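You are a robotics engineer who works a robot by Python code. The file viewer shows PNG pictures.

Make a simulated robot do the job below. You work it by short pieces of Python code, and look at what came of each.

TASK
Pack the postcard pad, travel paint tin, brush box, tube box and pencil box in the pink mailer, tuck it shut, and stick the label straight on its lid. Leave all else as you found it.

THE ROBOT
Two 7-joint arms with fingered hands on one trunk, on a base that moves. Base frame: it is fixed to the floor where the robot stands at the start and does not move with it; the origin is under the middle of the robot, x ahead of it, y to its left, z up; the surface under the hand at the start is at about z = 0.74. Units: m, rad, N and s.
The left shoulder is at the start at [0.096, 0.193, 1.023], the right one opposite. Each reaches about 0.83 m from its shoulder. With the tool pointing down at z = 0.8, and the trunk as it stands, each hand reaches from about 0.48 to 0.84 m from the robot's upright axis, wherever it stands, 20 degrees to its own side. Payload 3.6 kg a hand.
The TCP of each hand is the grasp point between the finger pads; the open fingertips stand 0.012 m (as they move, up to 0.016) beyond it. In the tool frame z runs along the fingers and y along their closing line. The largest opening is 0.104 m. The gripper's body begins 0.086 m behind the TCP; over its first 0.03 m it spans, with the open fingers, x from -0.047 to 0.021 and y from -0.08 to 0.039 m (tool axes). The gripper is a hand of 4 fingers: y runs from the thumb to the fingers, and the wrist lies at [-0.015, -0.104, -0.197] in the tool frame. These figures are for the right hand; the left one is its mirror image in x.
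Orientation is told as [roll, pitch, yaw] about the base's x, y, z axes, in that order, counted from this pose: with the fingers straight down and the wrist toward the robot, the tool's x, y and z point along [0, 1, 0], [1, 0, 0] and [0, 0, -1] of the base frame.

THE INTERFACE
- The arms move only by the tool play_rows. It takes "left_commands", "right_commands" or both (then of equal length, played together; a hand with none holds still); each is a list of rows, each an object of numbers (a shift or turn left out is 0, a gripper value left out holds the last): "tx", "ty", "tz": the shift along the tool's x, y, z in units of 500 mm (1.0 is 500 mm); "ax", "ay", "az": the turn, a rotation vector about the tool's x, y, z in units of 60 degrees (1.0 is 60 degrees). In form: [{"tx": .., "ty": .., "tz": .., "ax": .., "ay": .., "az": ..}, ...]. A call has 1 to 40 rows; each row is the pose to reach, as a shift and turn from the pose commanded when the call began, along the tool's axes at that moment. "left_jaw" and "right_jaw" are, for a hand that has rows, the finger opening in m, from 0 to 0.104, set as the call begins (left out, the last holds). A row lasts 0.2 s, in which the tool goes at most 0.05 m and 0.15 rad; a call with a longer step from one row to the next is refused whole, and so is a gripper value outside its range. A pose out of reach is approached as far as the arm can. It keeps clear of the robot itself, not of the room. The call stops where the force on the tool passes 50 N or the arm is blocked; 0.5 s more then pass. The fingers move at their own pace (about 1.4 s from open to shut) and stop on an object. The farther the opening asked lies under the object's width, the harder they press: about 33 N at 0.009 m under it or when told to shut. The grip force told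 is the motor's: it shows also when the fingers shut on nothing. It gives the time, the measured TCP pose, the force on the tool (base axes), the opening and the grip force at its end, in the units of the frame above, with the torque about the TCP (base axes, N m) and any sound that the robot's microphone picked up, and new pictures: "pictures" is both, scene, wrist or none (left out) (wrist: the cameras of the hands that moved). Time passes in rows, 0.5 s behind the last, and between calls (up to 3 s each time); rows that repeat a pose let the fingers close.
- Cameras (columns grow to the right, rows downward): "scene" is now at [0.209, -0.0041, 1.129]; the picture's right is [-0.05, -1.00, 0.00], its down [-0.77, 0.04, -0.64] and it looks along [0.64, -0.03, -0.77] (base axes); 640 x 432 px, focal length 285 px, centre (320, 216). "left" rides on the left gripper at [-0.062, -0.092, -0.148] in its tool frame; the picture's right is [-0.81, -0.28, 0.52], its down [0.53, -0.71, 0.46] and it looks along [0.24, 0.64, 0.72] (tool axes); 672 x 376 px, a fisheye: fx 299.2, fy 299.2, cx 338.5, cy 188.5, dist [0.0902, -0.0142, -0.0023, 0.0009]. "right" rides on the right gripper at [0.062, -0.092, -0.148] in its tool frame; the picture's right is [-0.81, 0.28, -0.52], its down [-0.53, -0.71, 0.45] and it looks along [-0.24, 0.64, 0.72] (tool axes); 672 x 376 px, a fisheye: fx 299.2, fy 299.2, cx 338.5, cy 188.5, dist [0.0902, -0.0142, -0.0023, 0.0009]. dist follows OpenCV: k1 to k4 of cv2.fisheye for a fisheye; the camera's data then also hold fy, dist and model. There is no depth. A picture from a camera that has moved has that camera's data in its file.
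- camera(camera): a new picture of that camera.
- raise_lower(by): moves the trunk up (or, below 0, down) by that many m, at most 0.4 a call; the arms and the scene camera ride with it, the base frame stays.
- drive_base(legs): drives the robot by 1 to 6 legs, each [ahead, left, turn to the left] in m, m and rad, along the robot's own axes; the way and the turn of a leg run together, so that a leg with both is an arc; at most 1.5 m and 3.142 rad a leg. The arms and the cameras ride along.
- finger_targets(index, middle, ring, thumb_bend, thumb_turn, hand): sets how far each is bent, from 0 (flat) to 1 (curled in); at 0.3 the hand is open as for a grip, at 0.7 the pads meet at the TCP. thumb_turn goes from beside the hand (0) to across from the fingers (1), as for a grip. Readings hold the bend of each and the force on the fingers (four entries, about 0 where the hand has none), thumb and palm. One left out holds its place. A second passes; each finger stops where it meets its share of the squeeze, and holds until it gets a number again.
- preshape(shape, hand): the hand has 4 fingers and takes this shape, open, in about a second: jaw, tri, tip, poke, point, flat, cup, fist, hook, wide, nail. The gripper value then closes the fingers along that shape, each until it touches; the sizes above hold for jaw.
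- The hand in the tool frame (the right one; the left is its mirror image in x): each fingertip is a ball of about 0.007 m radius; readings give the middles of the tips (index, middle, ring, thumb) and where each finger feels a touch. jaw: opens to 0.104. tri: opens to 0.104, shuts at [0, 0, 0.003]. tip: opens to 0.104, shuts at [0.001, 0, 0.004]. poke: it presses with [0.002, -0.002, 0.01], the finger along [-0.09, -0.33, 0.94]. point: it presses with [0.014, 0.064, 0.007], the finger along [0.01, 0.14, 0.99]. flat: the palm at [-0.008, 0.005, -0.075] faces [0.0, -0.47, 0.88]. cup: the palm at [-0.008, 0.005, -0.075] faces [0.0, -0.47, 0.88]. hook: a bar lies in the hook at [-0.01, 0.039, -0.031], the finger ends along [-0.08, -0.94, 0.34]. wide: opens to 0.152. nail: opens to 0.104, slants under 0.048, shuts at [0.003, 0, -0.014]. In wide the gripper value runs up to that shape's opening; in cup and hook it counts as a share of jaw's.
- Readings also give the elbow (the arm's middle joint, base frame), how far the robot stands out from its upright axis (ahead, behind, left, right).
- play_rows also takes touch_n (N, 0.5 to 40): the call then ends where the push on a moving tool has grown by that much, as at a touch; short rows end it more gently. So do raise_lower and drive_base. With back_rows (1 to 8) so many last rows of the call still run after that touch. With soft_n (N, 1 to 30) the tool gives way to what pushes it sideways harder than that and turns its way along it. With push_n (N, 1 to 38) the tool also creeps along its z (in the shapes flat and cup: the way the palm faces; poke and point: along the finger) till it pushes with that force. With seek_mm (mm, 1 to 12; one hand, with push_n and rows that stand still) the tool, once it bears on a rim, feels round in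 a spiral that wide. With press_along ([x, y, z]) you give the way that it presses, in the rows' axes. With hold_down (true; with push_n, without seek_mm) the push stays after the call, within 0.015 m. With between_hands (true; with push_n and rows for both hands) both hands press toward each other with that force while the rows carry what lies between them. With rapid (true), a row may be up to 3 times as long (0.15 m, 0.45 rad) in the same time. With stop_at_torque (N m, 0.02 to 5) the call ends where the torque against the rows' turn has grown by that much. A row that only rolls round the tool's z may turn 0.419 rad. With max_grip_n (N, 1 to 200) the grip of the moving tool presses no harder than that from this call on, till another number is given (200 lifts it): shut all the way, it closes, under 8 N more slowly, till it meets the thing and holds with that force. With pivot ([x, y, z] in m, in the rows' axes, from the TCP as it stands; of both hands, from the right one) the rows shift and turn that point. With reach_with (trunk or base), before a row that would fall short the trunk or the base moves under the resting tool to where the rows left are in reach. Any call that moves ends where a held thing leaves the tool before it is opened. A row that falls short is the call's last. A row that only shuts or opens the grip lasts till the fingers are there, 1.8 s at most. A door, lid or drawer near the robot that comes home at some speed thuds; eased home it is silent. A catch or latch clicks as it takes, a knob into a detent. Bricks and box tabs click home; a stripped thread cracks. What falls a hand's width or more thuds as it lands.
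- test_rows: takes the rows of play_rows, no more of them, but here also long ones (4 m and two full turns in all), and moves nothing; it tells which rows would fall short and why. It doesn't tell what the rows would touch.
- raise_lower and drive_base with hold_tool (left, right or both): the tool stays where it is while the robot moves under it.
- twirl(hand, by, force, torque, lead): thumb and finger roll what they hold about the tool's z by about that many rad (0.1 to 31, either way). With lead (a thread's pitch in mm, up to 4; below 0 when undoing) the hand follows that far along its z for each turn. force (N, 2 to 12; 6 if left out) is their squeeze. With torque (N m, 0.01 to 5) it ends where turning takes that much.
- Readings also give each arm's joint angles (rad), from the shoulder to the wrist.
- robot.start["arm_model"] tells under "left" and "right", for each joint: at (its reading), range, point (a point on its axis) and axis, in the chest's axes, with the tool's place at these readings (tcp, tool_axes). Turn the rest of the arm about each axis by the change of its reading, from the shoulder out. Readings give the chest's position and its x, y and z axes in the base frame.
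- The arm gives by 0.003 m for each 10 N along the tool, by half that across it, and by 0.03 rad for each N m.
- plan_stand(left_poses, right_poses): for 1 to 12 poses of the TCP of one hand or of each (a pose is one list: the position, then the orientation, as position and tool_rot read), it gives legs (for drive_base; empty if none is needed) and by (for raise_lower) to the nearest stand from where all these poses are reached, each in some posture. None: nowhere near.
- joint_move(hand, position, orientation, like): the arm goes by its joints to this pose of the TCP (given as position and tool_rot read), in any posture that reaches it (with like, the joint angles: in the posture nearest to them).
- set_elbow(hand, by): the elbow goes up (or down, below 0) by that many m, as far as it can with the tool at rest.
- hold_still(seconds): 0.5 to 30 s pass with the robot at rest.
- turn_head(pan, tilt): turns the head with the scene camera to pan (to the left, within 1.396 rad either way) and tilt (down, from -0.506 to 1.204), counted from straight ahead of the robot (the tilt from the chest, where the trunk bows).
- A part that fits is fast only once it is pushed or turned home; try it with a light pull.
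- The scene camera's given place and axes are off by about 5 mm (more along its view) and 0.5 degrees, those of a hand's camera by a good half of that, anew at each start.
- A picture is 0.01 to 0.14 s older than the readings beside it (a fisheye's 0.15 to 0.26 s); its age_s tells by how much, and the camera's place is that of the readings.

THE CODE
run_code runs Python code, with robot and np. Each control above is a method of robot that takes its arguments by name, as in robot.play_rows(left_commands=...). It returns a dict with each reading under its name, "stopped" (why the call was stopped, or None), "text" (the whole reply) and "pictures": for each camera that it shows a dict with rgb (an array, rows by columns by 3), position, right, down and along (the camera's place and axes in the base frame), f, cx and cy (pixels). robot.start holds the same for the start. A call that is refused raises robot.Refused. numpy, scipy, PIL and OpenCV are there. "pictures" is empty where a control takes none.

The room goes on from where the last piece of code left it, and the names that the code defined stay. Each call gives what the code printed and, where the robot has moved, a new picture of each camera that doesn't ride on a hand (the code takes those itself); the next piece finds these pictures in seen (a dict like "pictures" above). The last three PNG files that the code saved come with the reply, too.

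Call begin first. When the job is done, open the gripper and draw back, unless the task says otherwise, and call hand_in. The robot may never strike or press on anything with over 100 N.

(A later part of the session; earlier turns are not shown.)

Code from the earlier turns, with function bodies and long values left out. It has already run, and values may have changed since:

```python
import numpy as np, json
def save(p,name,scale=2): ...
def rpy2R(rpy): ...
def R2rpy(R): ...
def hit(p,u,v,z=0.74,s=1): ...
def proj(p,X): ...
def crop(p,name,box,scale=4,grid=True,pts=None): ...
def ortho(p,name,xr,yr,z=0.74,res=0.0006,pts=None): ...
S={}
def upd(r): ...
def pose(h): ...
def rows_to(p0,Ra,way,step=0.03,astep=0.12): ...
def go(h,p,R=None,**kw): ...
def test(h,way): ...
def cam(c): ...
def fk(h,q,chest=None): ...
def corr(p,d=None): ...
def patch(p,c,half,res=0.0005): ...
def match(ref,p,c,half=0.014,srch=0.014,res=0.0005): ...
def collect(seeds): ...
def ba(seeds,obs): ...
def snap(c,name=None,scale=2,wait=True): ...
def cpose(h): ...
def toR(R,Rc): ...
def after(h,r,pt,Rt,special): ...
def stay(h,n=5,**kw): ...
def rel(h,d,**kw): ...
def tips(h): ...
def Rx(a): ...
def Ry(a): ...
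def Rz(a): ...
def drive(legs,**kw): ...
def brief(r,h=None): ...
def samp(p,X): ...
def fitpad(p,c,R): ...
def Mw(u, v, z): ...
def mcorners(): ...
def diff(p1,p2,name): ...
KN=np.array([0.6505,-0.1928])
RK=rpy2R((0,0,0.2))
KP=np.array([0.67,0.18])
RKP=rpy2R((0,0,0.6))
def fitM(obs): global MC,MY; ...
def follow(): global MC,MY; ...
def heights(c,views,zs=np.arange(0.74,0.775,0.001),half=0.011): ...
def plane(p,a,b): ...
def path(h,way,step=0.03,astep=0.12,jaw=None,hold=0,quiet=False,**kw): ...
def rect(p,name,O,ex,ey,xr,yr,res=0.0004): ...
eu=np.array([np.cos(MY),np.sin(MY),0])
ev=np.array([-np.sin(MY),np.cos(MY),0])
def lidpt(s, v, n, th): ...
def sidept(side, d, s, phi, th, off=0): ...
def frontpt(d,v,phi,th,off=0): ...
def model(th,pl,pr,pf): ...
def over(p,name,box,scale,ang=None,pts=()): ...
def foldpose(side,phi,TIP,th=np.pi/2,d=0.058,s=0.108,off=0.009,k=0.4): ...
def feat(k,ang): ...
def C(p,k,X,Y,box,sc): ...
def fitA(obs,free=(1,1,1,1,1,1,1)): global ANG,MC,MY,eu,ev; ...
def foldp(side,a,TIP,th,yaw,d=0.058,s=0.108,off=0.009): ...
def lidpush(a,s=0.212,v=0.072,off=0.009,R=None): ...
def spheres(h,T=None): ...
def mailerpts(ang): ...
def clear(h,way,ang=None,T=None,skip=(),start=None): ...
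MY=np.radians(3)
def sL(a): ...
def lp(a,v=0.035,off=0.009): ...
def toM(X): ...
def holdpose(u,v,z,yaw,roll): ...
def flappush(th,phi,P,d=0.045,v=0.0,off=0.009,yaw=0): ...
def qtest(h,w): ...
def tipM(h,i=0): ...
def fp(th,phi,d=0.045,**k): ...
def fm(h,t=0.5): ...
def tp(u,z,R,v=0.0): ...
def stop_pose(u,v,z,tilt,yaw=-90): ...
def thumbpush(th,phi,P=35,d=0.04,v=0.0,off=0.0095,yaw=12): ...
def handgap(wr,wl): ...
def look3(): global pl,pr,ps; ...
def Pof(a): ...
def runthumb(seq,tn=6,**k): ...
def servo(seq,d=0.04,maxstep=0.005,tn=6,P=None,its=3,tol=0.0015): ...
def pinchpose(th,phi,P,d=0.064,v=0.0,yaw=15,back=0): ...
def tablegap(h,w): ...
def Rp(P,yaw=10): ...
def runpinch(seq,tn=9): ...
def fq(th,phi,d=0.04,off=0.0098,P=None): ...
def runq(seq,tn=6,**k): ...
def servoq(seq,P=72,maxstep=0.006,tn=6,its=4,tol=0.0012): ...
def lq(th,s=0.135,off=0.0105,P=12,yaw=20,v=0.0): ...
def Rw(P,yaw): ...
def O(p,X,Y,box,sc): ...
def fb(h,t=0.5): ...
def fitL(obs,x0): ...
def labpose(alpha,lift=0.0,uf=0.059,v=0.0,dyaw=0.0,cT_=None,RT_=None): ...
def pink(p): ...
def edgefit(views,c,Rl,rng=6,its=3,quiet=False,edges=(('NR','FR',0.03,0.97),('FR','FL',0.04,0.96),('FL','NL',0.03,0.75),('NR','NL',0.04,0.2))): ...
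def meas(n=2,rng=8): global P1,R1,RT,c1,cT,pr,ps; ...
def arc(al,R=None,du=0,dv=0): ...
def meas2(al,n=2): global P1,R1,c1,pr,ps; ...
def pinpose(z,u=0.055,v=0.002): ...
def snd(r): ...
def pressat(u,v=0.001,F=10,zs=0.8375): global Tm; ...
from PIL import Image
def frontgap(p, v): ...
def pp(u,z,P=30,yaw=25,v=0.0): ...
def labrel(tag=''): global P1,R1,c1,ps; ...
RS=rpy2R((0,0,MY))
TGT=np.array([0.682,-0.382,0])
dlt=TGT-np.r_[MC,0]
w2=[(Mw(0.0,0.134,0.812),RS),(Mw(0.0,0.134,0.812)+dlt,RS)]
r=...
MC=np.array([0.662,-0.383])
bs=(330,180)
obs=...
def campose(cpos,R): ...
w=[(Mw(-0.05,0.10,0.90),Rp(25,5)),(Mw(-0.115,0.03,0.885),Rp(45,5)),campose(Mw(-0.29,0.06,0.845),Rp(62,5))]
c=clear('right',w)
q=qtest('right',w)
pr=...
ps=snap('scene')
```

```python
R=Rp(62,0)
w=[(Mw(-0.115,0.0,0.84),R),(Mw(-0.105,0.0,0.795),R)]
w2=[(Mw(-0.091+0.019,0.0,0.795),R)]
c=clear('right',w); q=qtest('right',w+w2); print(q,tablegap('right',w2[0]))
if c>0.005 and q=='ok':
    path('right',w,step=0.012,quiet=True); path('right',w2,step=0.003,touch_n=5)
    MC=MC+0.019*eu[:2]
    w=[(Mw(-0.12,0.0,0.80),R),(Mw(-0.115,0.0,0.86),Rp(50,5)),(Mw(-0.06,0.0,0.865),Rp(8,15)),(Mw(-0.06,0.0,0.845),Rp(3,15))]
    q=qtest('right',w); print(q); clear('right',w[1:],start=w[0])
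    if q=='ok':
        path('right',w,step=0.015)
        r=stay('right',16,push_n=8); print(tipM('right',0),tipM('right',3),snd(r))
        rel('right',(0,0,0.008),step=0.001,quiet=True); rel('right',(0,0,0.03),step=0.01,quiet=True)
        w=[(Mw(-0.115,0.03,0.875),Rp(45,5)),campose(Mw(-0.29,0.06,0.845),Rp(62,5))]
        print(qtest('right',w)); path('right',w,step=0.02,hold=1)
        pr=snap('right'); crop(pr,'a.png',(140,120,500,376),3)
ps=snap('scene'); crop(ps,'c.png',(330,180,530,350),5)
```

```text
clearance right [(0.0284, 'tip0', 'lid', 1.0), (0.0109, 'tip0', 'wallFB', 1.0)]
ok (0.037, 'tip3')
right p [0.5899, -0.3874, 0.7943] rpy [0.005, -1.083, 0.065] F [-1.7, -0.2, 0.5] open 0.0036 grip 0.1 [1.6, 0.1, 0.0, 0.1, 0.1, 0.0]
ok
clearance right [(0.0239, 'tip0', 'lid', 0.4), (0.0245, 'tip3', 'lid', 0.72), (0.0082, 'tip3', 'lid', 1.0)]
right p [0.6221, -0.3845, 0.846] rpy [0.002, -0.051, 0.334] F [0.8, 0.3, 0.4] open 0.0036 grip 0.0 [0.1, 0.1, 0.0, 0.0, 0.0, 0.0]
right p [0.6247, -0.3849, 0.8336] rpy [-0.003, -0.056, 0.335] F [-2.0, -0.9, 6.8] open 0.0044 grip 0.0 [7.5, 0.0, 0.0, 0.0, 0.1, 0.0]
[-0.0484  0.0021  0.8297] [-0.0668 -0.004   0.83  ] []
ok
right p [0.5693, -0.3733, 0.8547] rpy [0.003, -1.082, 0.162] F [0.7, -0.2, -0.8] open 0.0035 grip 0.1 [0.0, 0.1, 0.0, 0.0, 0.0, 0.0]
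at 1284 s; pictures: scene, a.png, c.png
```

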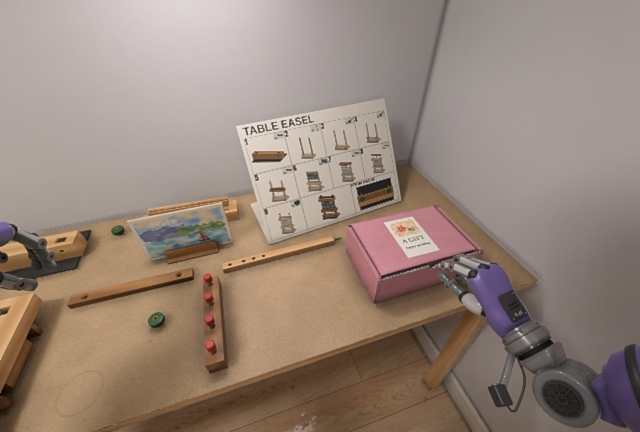

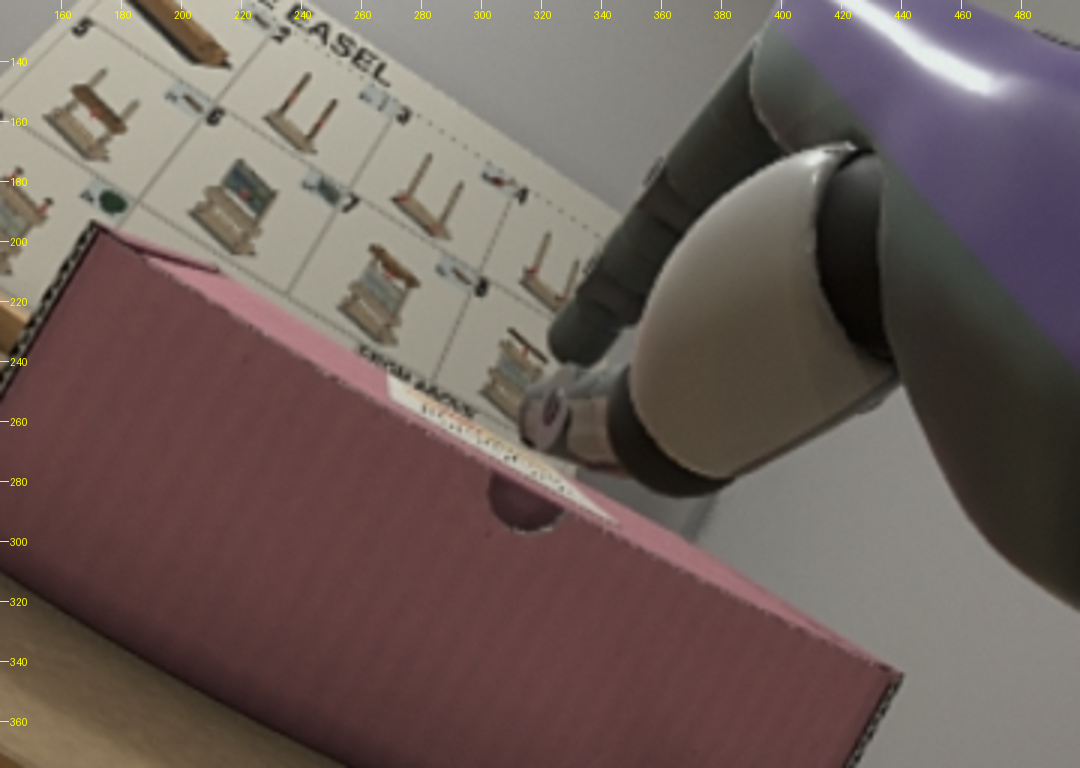

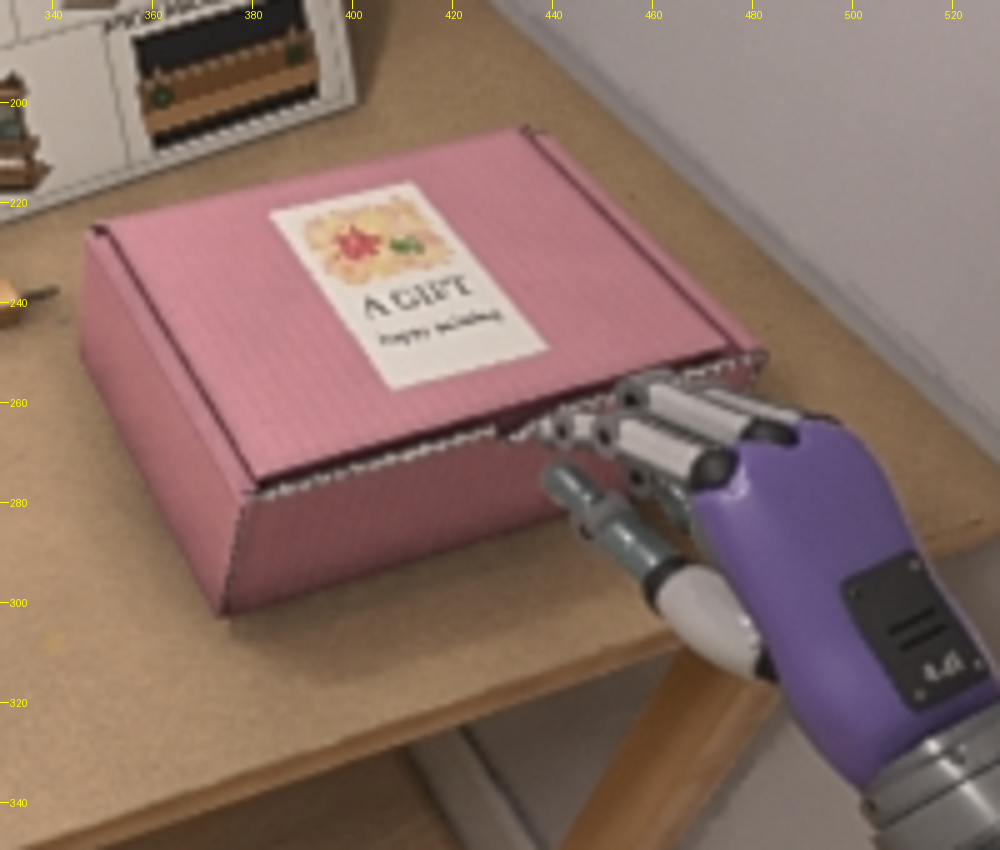

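```python
print(KN,KP,np.round(R2rpy(RK),2),np.round(R2rpy(RKP),2))
w=[(np.array([0.64,0.36,0.97]),Rw(0,0))]; print(qtest('left',w)); path('left',w,step=0.03,quiet=True)
w=[(np.array([0.58,-0.30,0.89]),Rp(35,5)),(np.array([0.64,-0.12,0.90]),RK),(np.array([0.67,0.16,0.88]),RKP)]
q=qtest('right',w); print(q)
if q=='ok': path('right',w,step=0.03)
r=robot.preshape(shape='tri',hand='right'); upd(r); stay('right',5,jaw=0.052,quiet=True)
r=robot.turn_head(pan=0.05,tilt=0.72); upd(r)
ps=snap('scene'); pr=snap('right'); pl=snap('left',wait=False)
K0=np.array([KP[0],KP[1],0.757])
for p_,n in ((ps,'c.png'),(pr,'a.png'),(pl,'b.png')):
    u,v=proj(p_,K0); u=int(np.clip(u,60,580)); v=int(np.clip(v,50,326)); crop(p_,n,(u-60,v-50,u+60,v+50),7,pts=[K0]); print(n,u-60,v-50)
```

```text
[ 0.6505 -0.1928] [0.67 0.18] [0.  0.  0.2] [0.  0.  0.6]
ok
ok
right p [0.6686, 0.1602, 0.8777] rpy [0.001, 0.0, 0.598] F [0.4, -0.3, 0.4] open 0.0035 grip 0.0 [0.0, 0.1, 0.0, 0.0, 0.1, 0.0]
c.png 167 233
a.png 198 214
b.png 489 144
at 1295 s; pictures: scene, c.png, a.png, b.png
```

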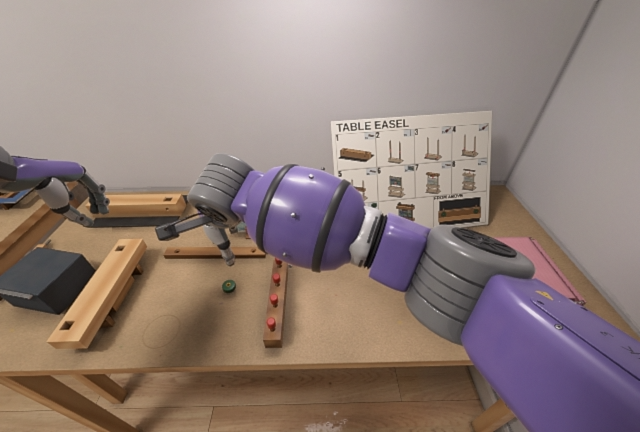

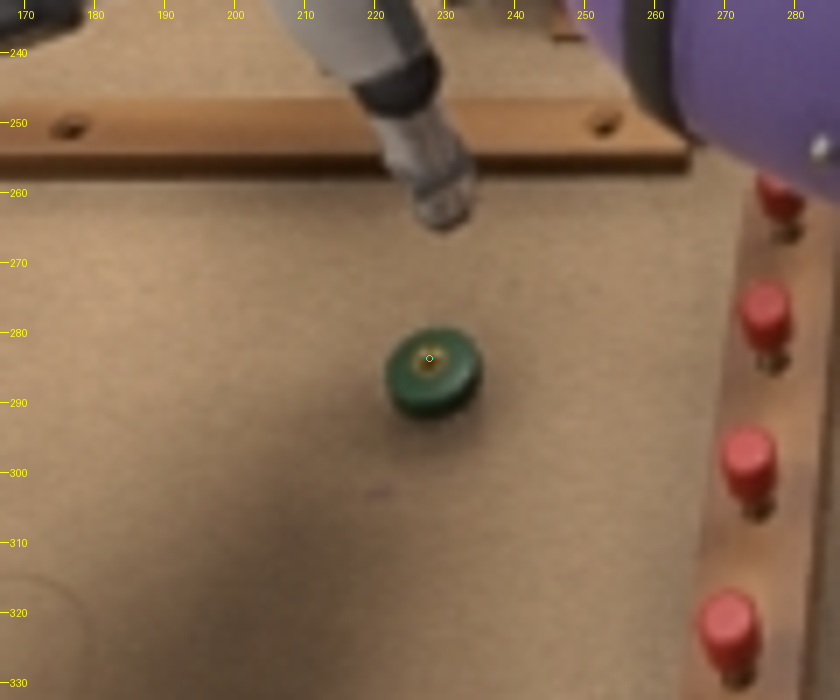

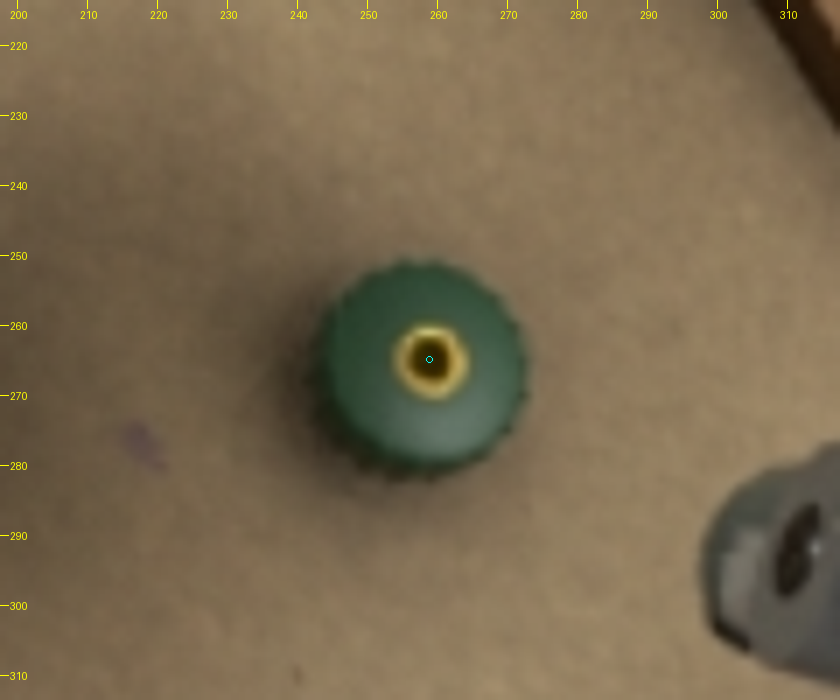

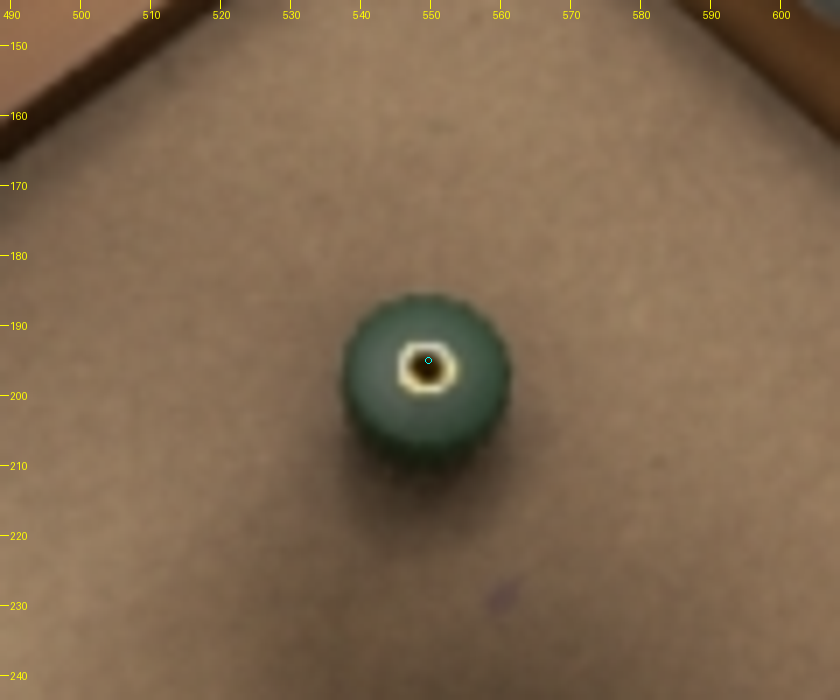

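```python
w=[(np.array([KP[0],KP[1],0.80]),RKP),(np.array([KP[0],KP[1],0.7535]),RKP)]
q=qtest('right',w); print(q); assert q=='ok'
path('right',w[:1],step=0.02,hold=1,quiet=True); r=path('right',w[1:],step=0.005,hold=2,touch_n=4)
r=stay('right',9,jaw=0.01,max_grip_n=8); print(S['right_finger forces'],S['right_touch'])
ZG=pose('right')[0][2]
rel('right',(0,0,0.02),step=0.005,quiet=True); r=rel('right',(0,0,0.09),step=0.015)
pr=snap('right','a.png',1.6)
```

```text
ok
right p [0.6722, 0.1802, 0.751] rpy [0.001, 0.0, 0.603] F [0.2, -0.3, -0.3] open 0.0517 grip 0.1 [0.1, 0.0, 0.0, 0.0, 0.1, 0.1]
right p [0.6722, 0.1801, 0.7511] rpy [0.002, 0.0, 0.601] F [0.0, -0.9, -0.2] open 0.0221 grip 7.3 [4.2, 5.1, 0.0, 0.1, 8.7, 0.0]
[4.2, 5.1, 0.0, 0.1, 8.7, 0.0] [[0.0054, 0.0128, 0.0042], [-0.0059, 0.0119, 0.0037], None, [0.0006, -0.0145, 0.0031]]
right p [0.6695, 0.1806, 0.8625] rpy [0.002, 0.001, 0.601] F [0.0, -0.1, -0.2] open 0.0221 grip 8.1 [4.2, 5.2, 0.0, 0.1, 8.7, 0.0]
at 1306 s; pictures: scene, a.png
```

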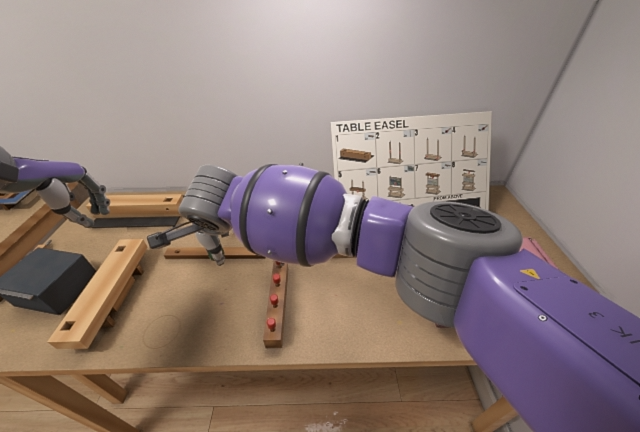

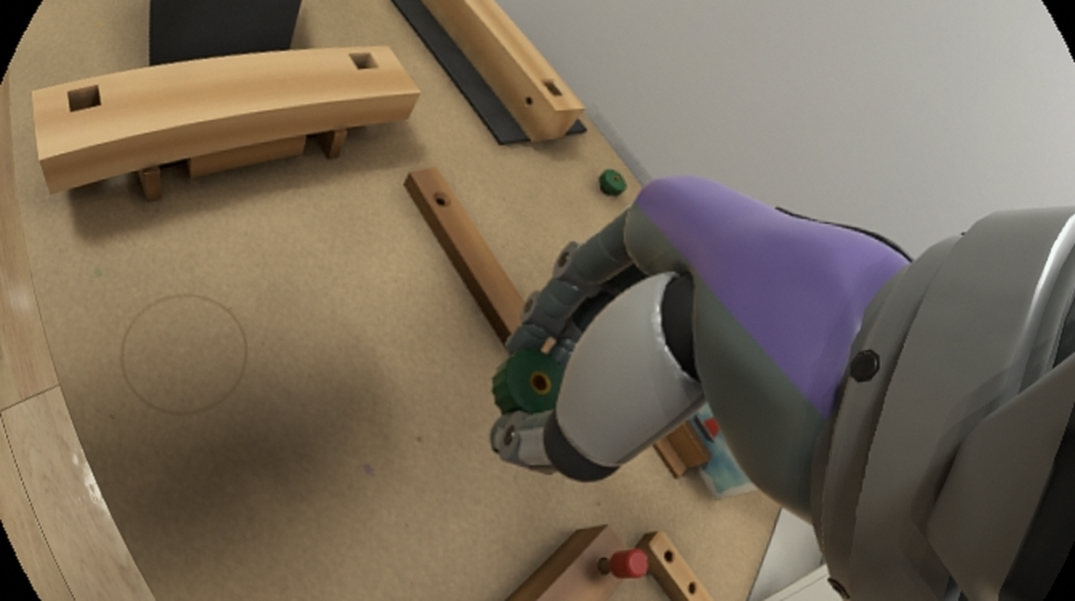

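```python
w=[(np.array([0.66,0.0,0.87]),rpy2R((0,0,0.4))),(np.array([KN[0],KN[1],0.85]),RK)]
w2=[(np.array([KN[0],KN[1],ZG+0.012]),RK)]
c=clear('right',w+w2+[(np.array([KN[0],KN[1],ZG]),RK)]); q=qtest('right',w+w2); print(q)
if q=='ok' and c>0.004:
    path('right',w,step=0.025,quiet=True); path('right',w2,step=0.01,hold=1)
    r=path('right',[(np.array([KN[0],KN[1],ZG-0.001]),RK)],step=0.0015,hold=2,touch_n=2.5)
    print(fb('right'))
    stay('right',8,jaw=0.05)
    rel('right',(0,0,0.02),step=0.005,quiet=True); rel('right',(0,0,0.10),step=0.015)
    pr=snap('right','a.png',1.6)
```

```text
clearance right [(0.244, 'f2', 'wallLR', 1.0), (0.0542, 'tip1', 'wallLR', 1.0), (0.0253, 'f2', 'wallLR', 1.0), (0.0235, 'f2', 'wallLR', 1.0)]
ok
right p [0.6506, -0.1919, 0.7619] rpy [0.0, 0.002, 0.201] F [-0.6, 0.3, -0.5] open 0.0193 grip 8.3 [3.7, 4.6, 0.0, 0.0, 8.0, 0.1]
right p [0.6507, -0.1916, 0.7527] rpy [0.0, 0.002, 0.201] F [0.7, 0.1, 0.2] open 0.0192 grip 8.1 [3.9, 4.4, 0.0, 0.0, 8.2, 0.0]
   >> ["stopped in row 10 (right hand): the force on the tool changed by as much as was asked; the commanded pose now lies on the row's line, as far along as the tool got"]
[-0.   0.   0.4]
right p [0.6507, -0.1914, 0.7527] rpy [0.0, 0.002, 0.201] F [0.3, -0.1, 1.1] open 0.0501 grip 0.1 [0.0, 0.1, 0.0, 0.0, 0.1, 0.1]
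right p [0.6498, -0.1917, 0.8733] rpy [0.0, 0.001, 0.201] F [0.3, 0.2, -0.8] open 0.0501 grip 0.0 [0.0, 0.0, 0.1, 0.1, 0.0, 0.0]
at 1321 s; pictures: scene, a.png
```

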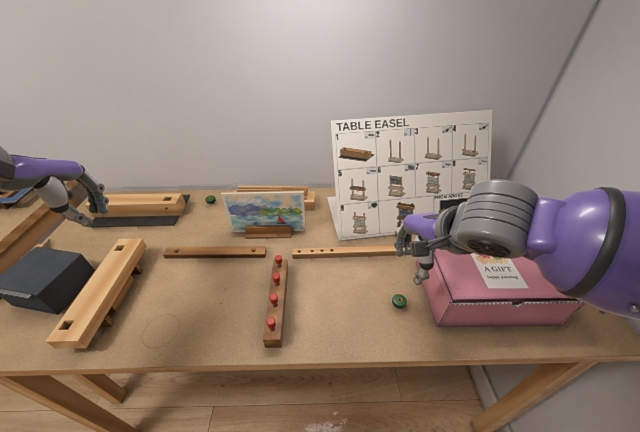

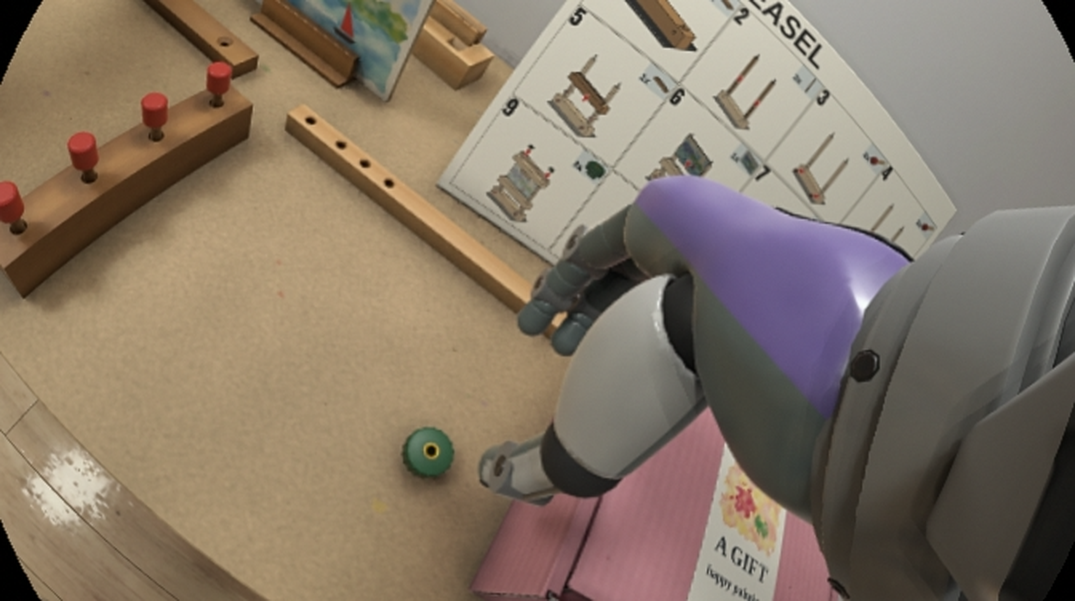

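```python
w=[(np.array([0.64,-0.25,0.98]),rpy2R((0,0,0.1))),(np.array([0.60,-0.40,1.0]),rpy2R((0,0,0.0)))]
q=qtest('right',w); print(q)
if q=='ok': path('right',w,step=0.03,quiet=True)
w=[(np.array([0.60,0.36,1.0]),rpy2R((0,0,0.0)))]
q=qtest('left',w); print(q)
if q=='ok': path('left',w,step=0.03,quiet=True)
for h in ('left','right'):
    upd(robot.preshape(shape='jaw',hand=h)); stay(h,4,jaw=0.104,quiet=True)
x,y,hd=S['robot x, y, heading']
r=drive([[-x+0.01,-y,-hd]])
r=robot.turn_head(pan=0.0,tilt=0.6); upd(r)
ps=snap('scene'); s0=dict(robot.start['pictures']['scene']); s0['cam']='scene'
save(ps,'a.png',2); save(s0,'b.png',2)
```

```text
ok
ok
left p [0.4851, 0.4096, 0.9987] rpy [-0.004, 0.001, 0.005] F [0.2, -0.2, 0.5] open 0.0966 grip 0.1 [0.0, 0.0, 0.0, 0.0, 0.1, 0.0]
right p [0.49, -0.3532, 1.0005] rpy [0.0, 0.001, 0.004] F [-0.5, -0.1, 0.3] open 0.096 grip 0.1 [0.1, 0.0, 0.0, 0.1, 0.1, 0.0]
base [0.012, -0.0013, 0.005] [0.554, 0.261, 0.567, 0.567]
at 1332 s; pictures: scene, a.png, b.png
```

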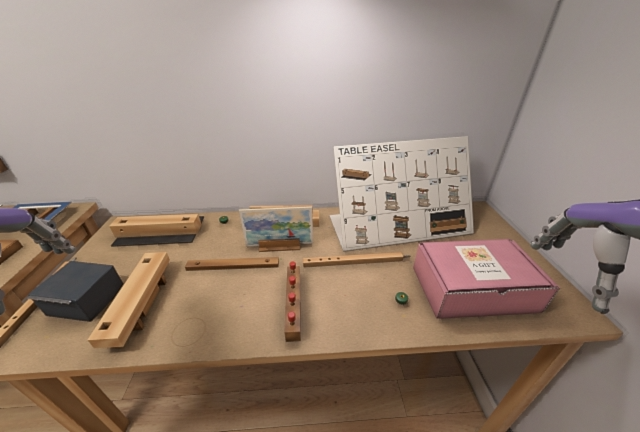

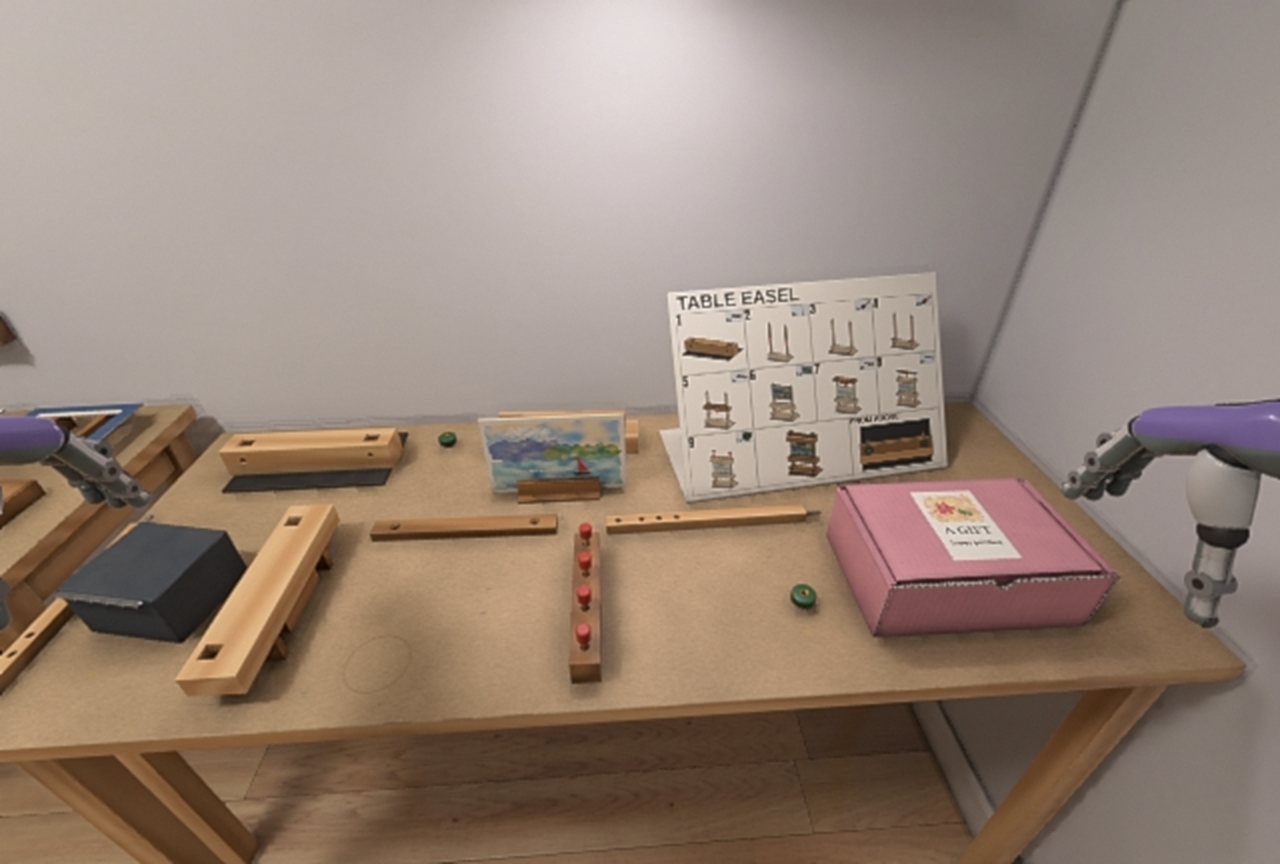

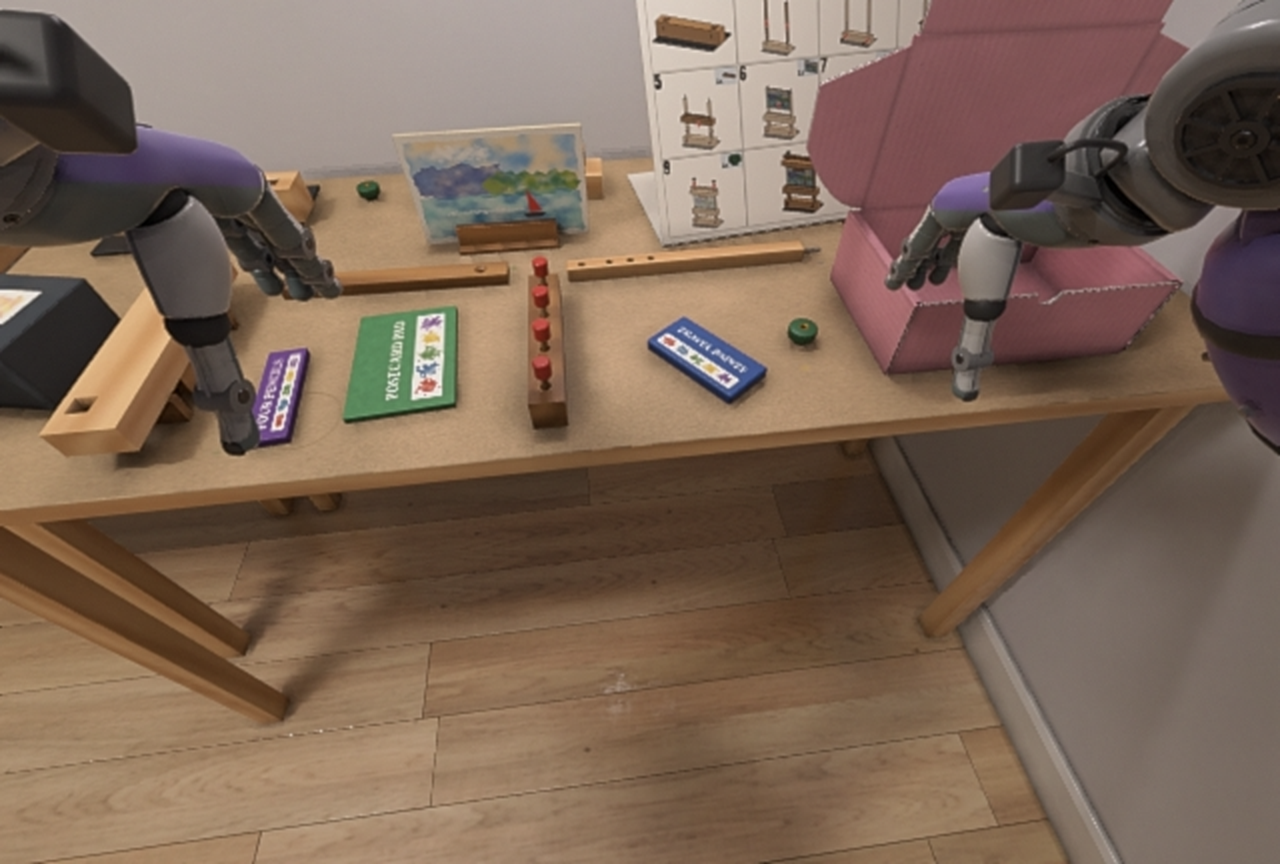

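```python
try: s0=corr(s0)
except Exception as e: print('no corr',e)
upd(robot.hold_still(seconds=10)); ps=snap('scene')
ortho(s0,'o0.png',(0.48,1.02),(-0.62,0.66),z=0.755,res=0.001); ortho(ps,'o1.png',(0.48,1.02),(-0.62,0.66),z=0.755,res=0.001)
a,b=Image.open('o0.png'),Image.open('o1.png'); im=Image.new('RGB',(a.width,a.height*2)); im.paste(a,(0,0)); im.paste(b,(0,a.height)); im.save('a.png')
crop(ps,'c.png',(385,225,575,330),6)
print('knob now',hit(ps,802/2,594/2,0.757),'start',hit(s0,802/2,327/2,0.757))
```

```text
knob now [ 0.6454 -0.1894  0.757 ] start [ 0.6471 -0.1917  0.757 ]
at 1344 s; pictures: scene, o1.png, a.png, c.png
```

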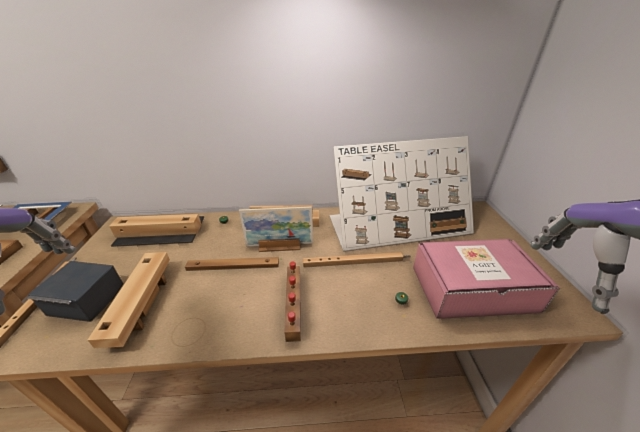

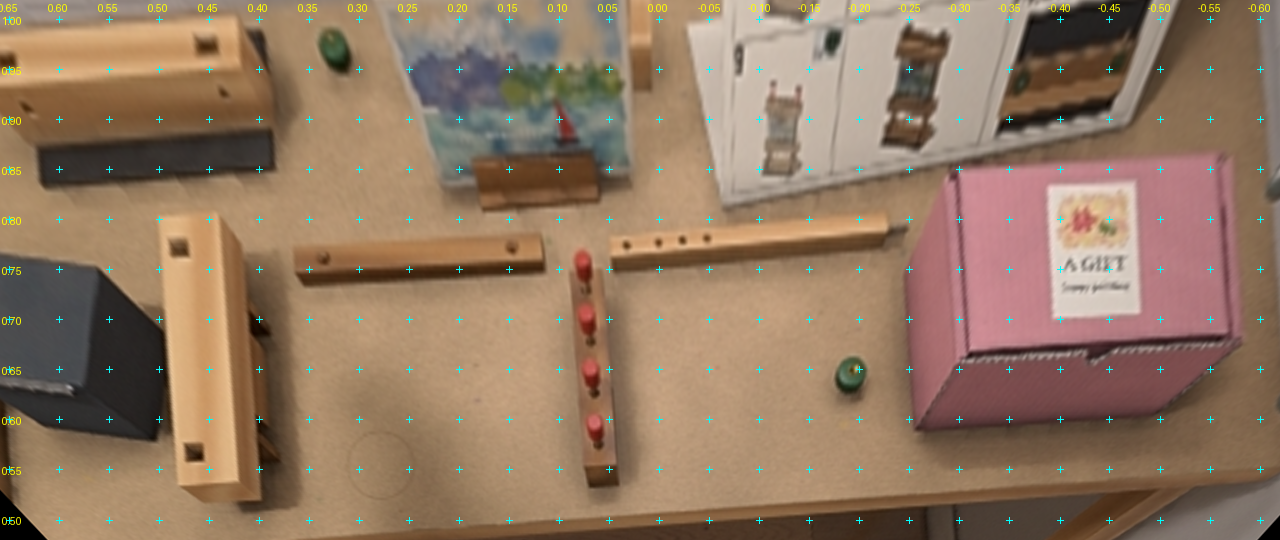

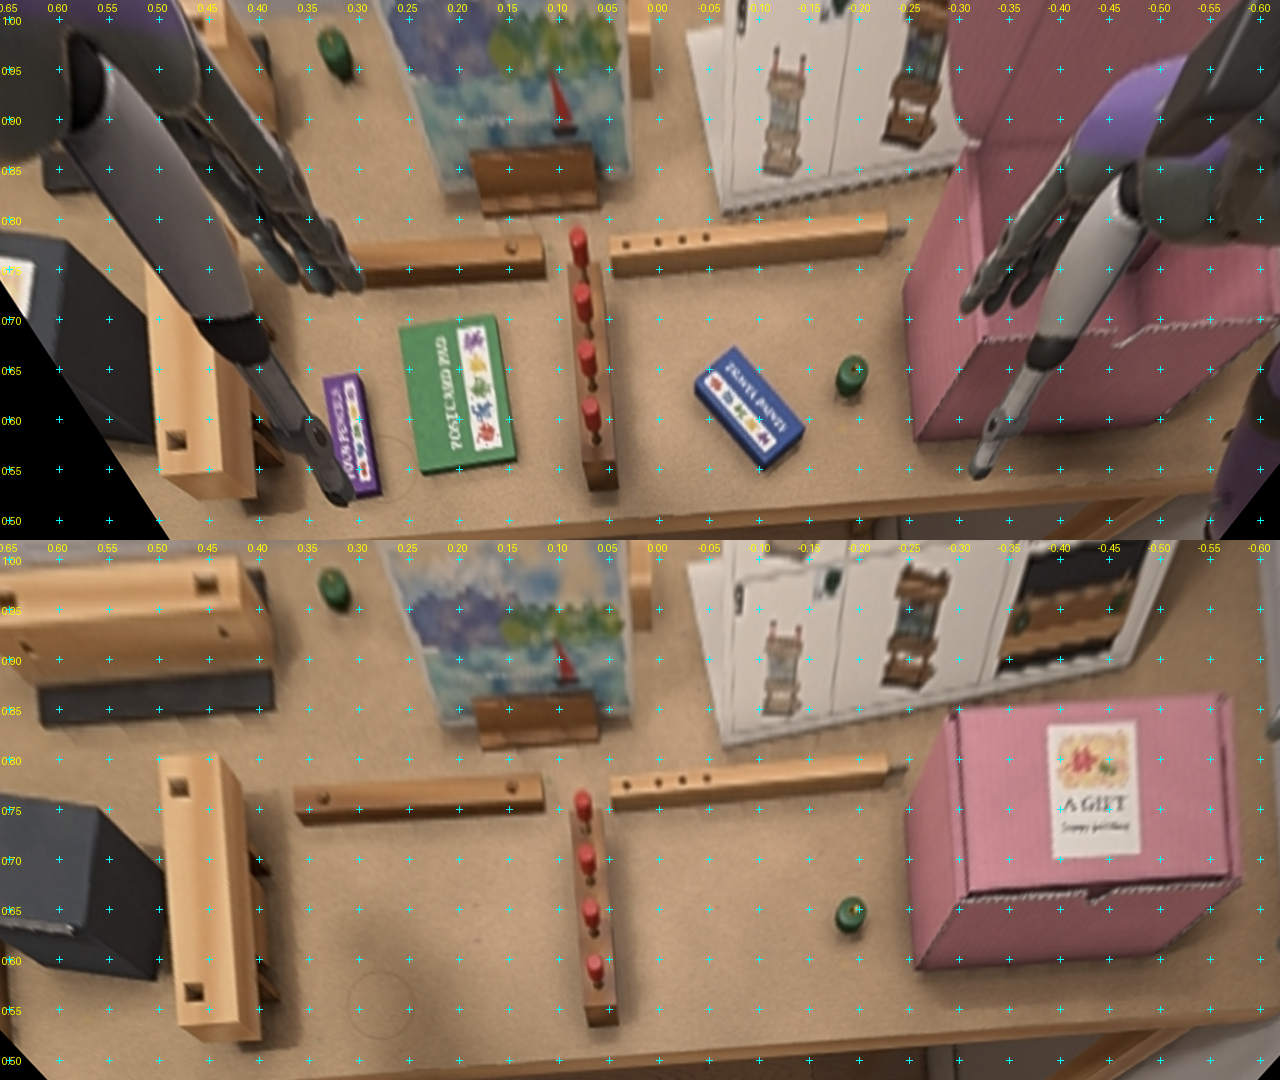

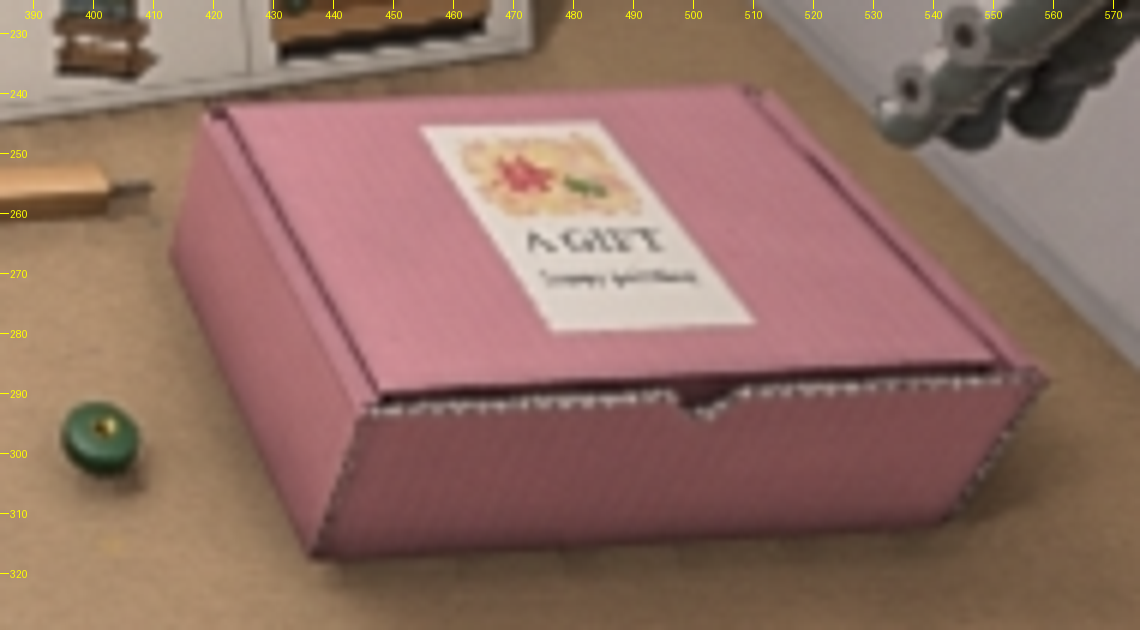

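```python
from PIL import Image
r = robot.camera(camera="scene")
p = r["pictures"]["scene"]
im = Image.fromarray(np.asarray(p["rgb"]).astype(np.uint8))
im = im.resize((im.width*2, im.height*2), Image.LANCZOS)
im.save("final_check.png")
print(r["text"][:1500])
```

```text
taken
at 1346 s; pictures: final_check.png
```

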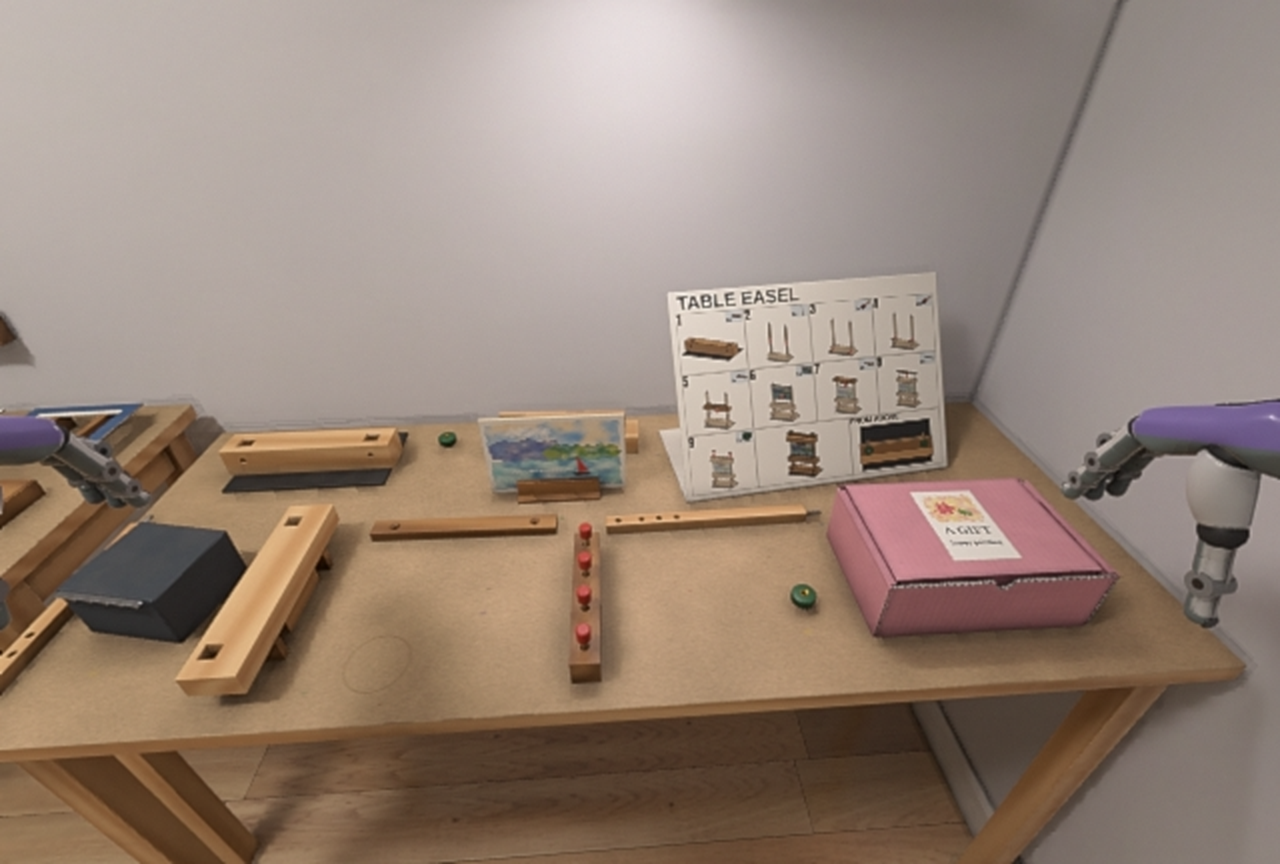

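Request:
hand_in()

```text
Handed in.
```

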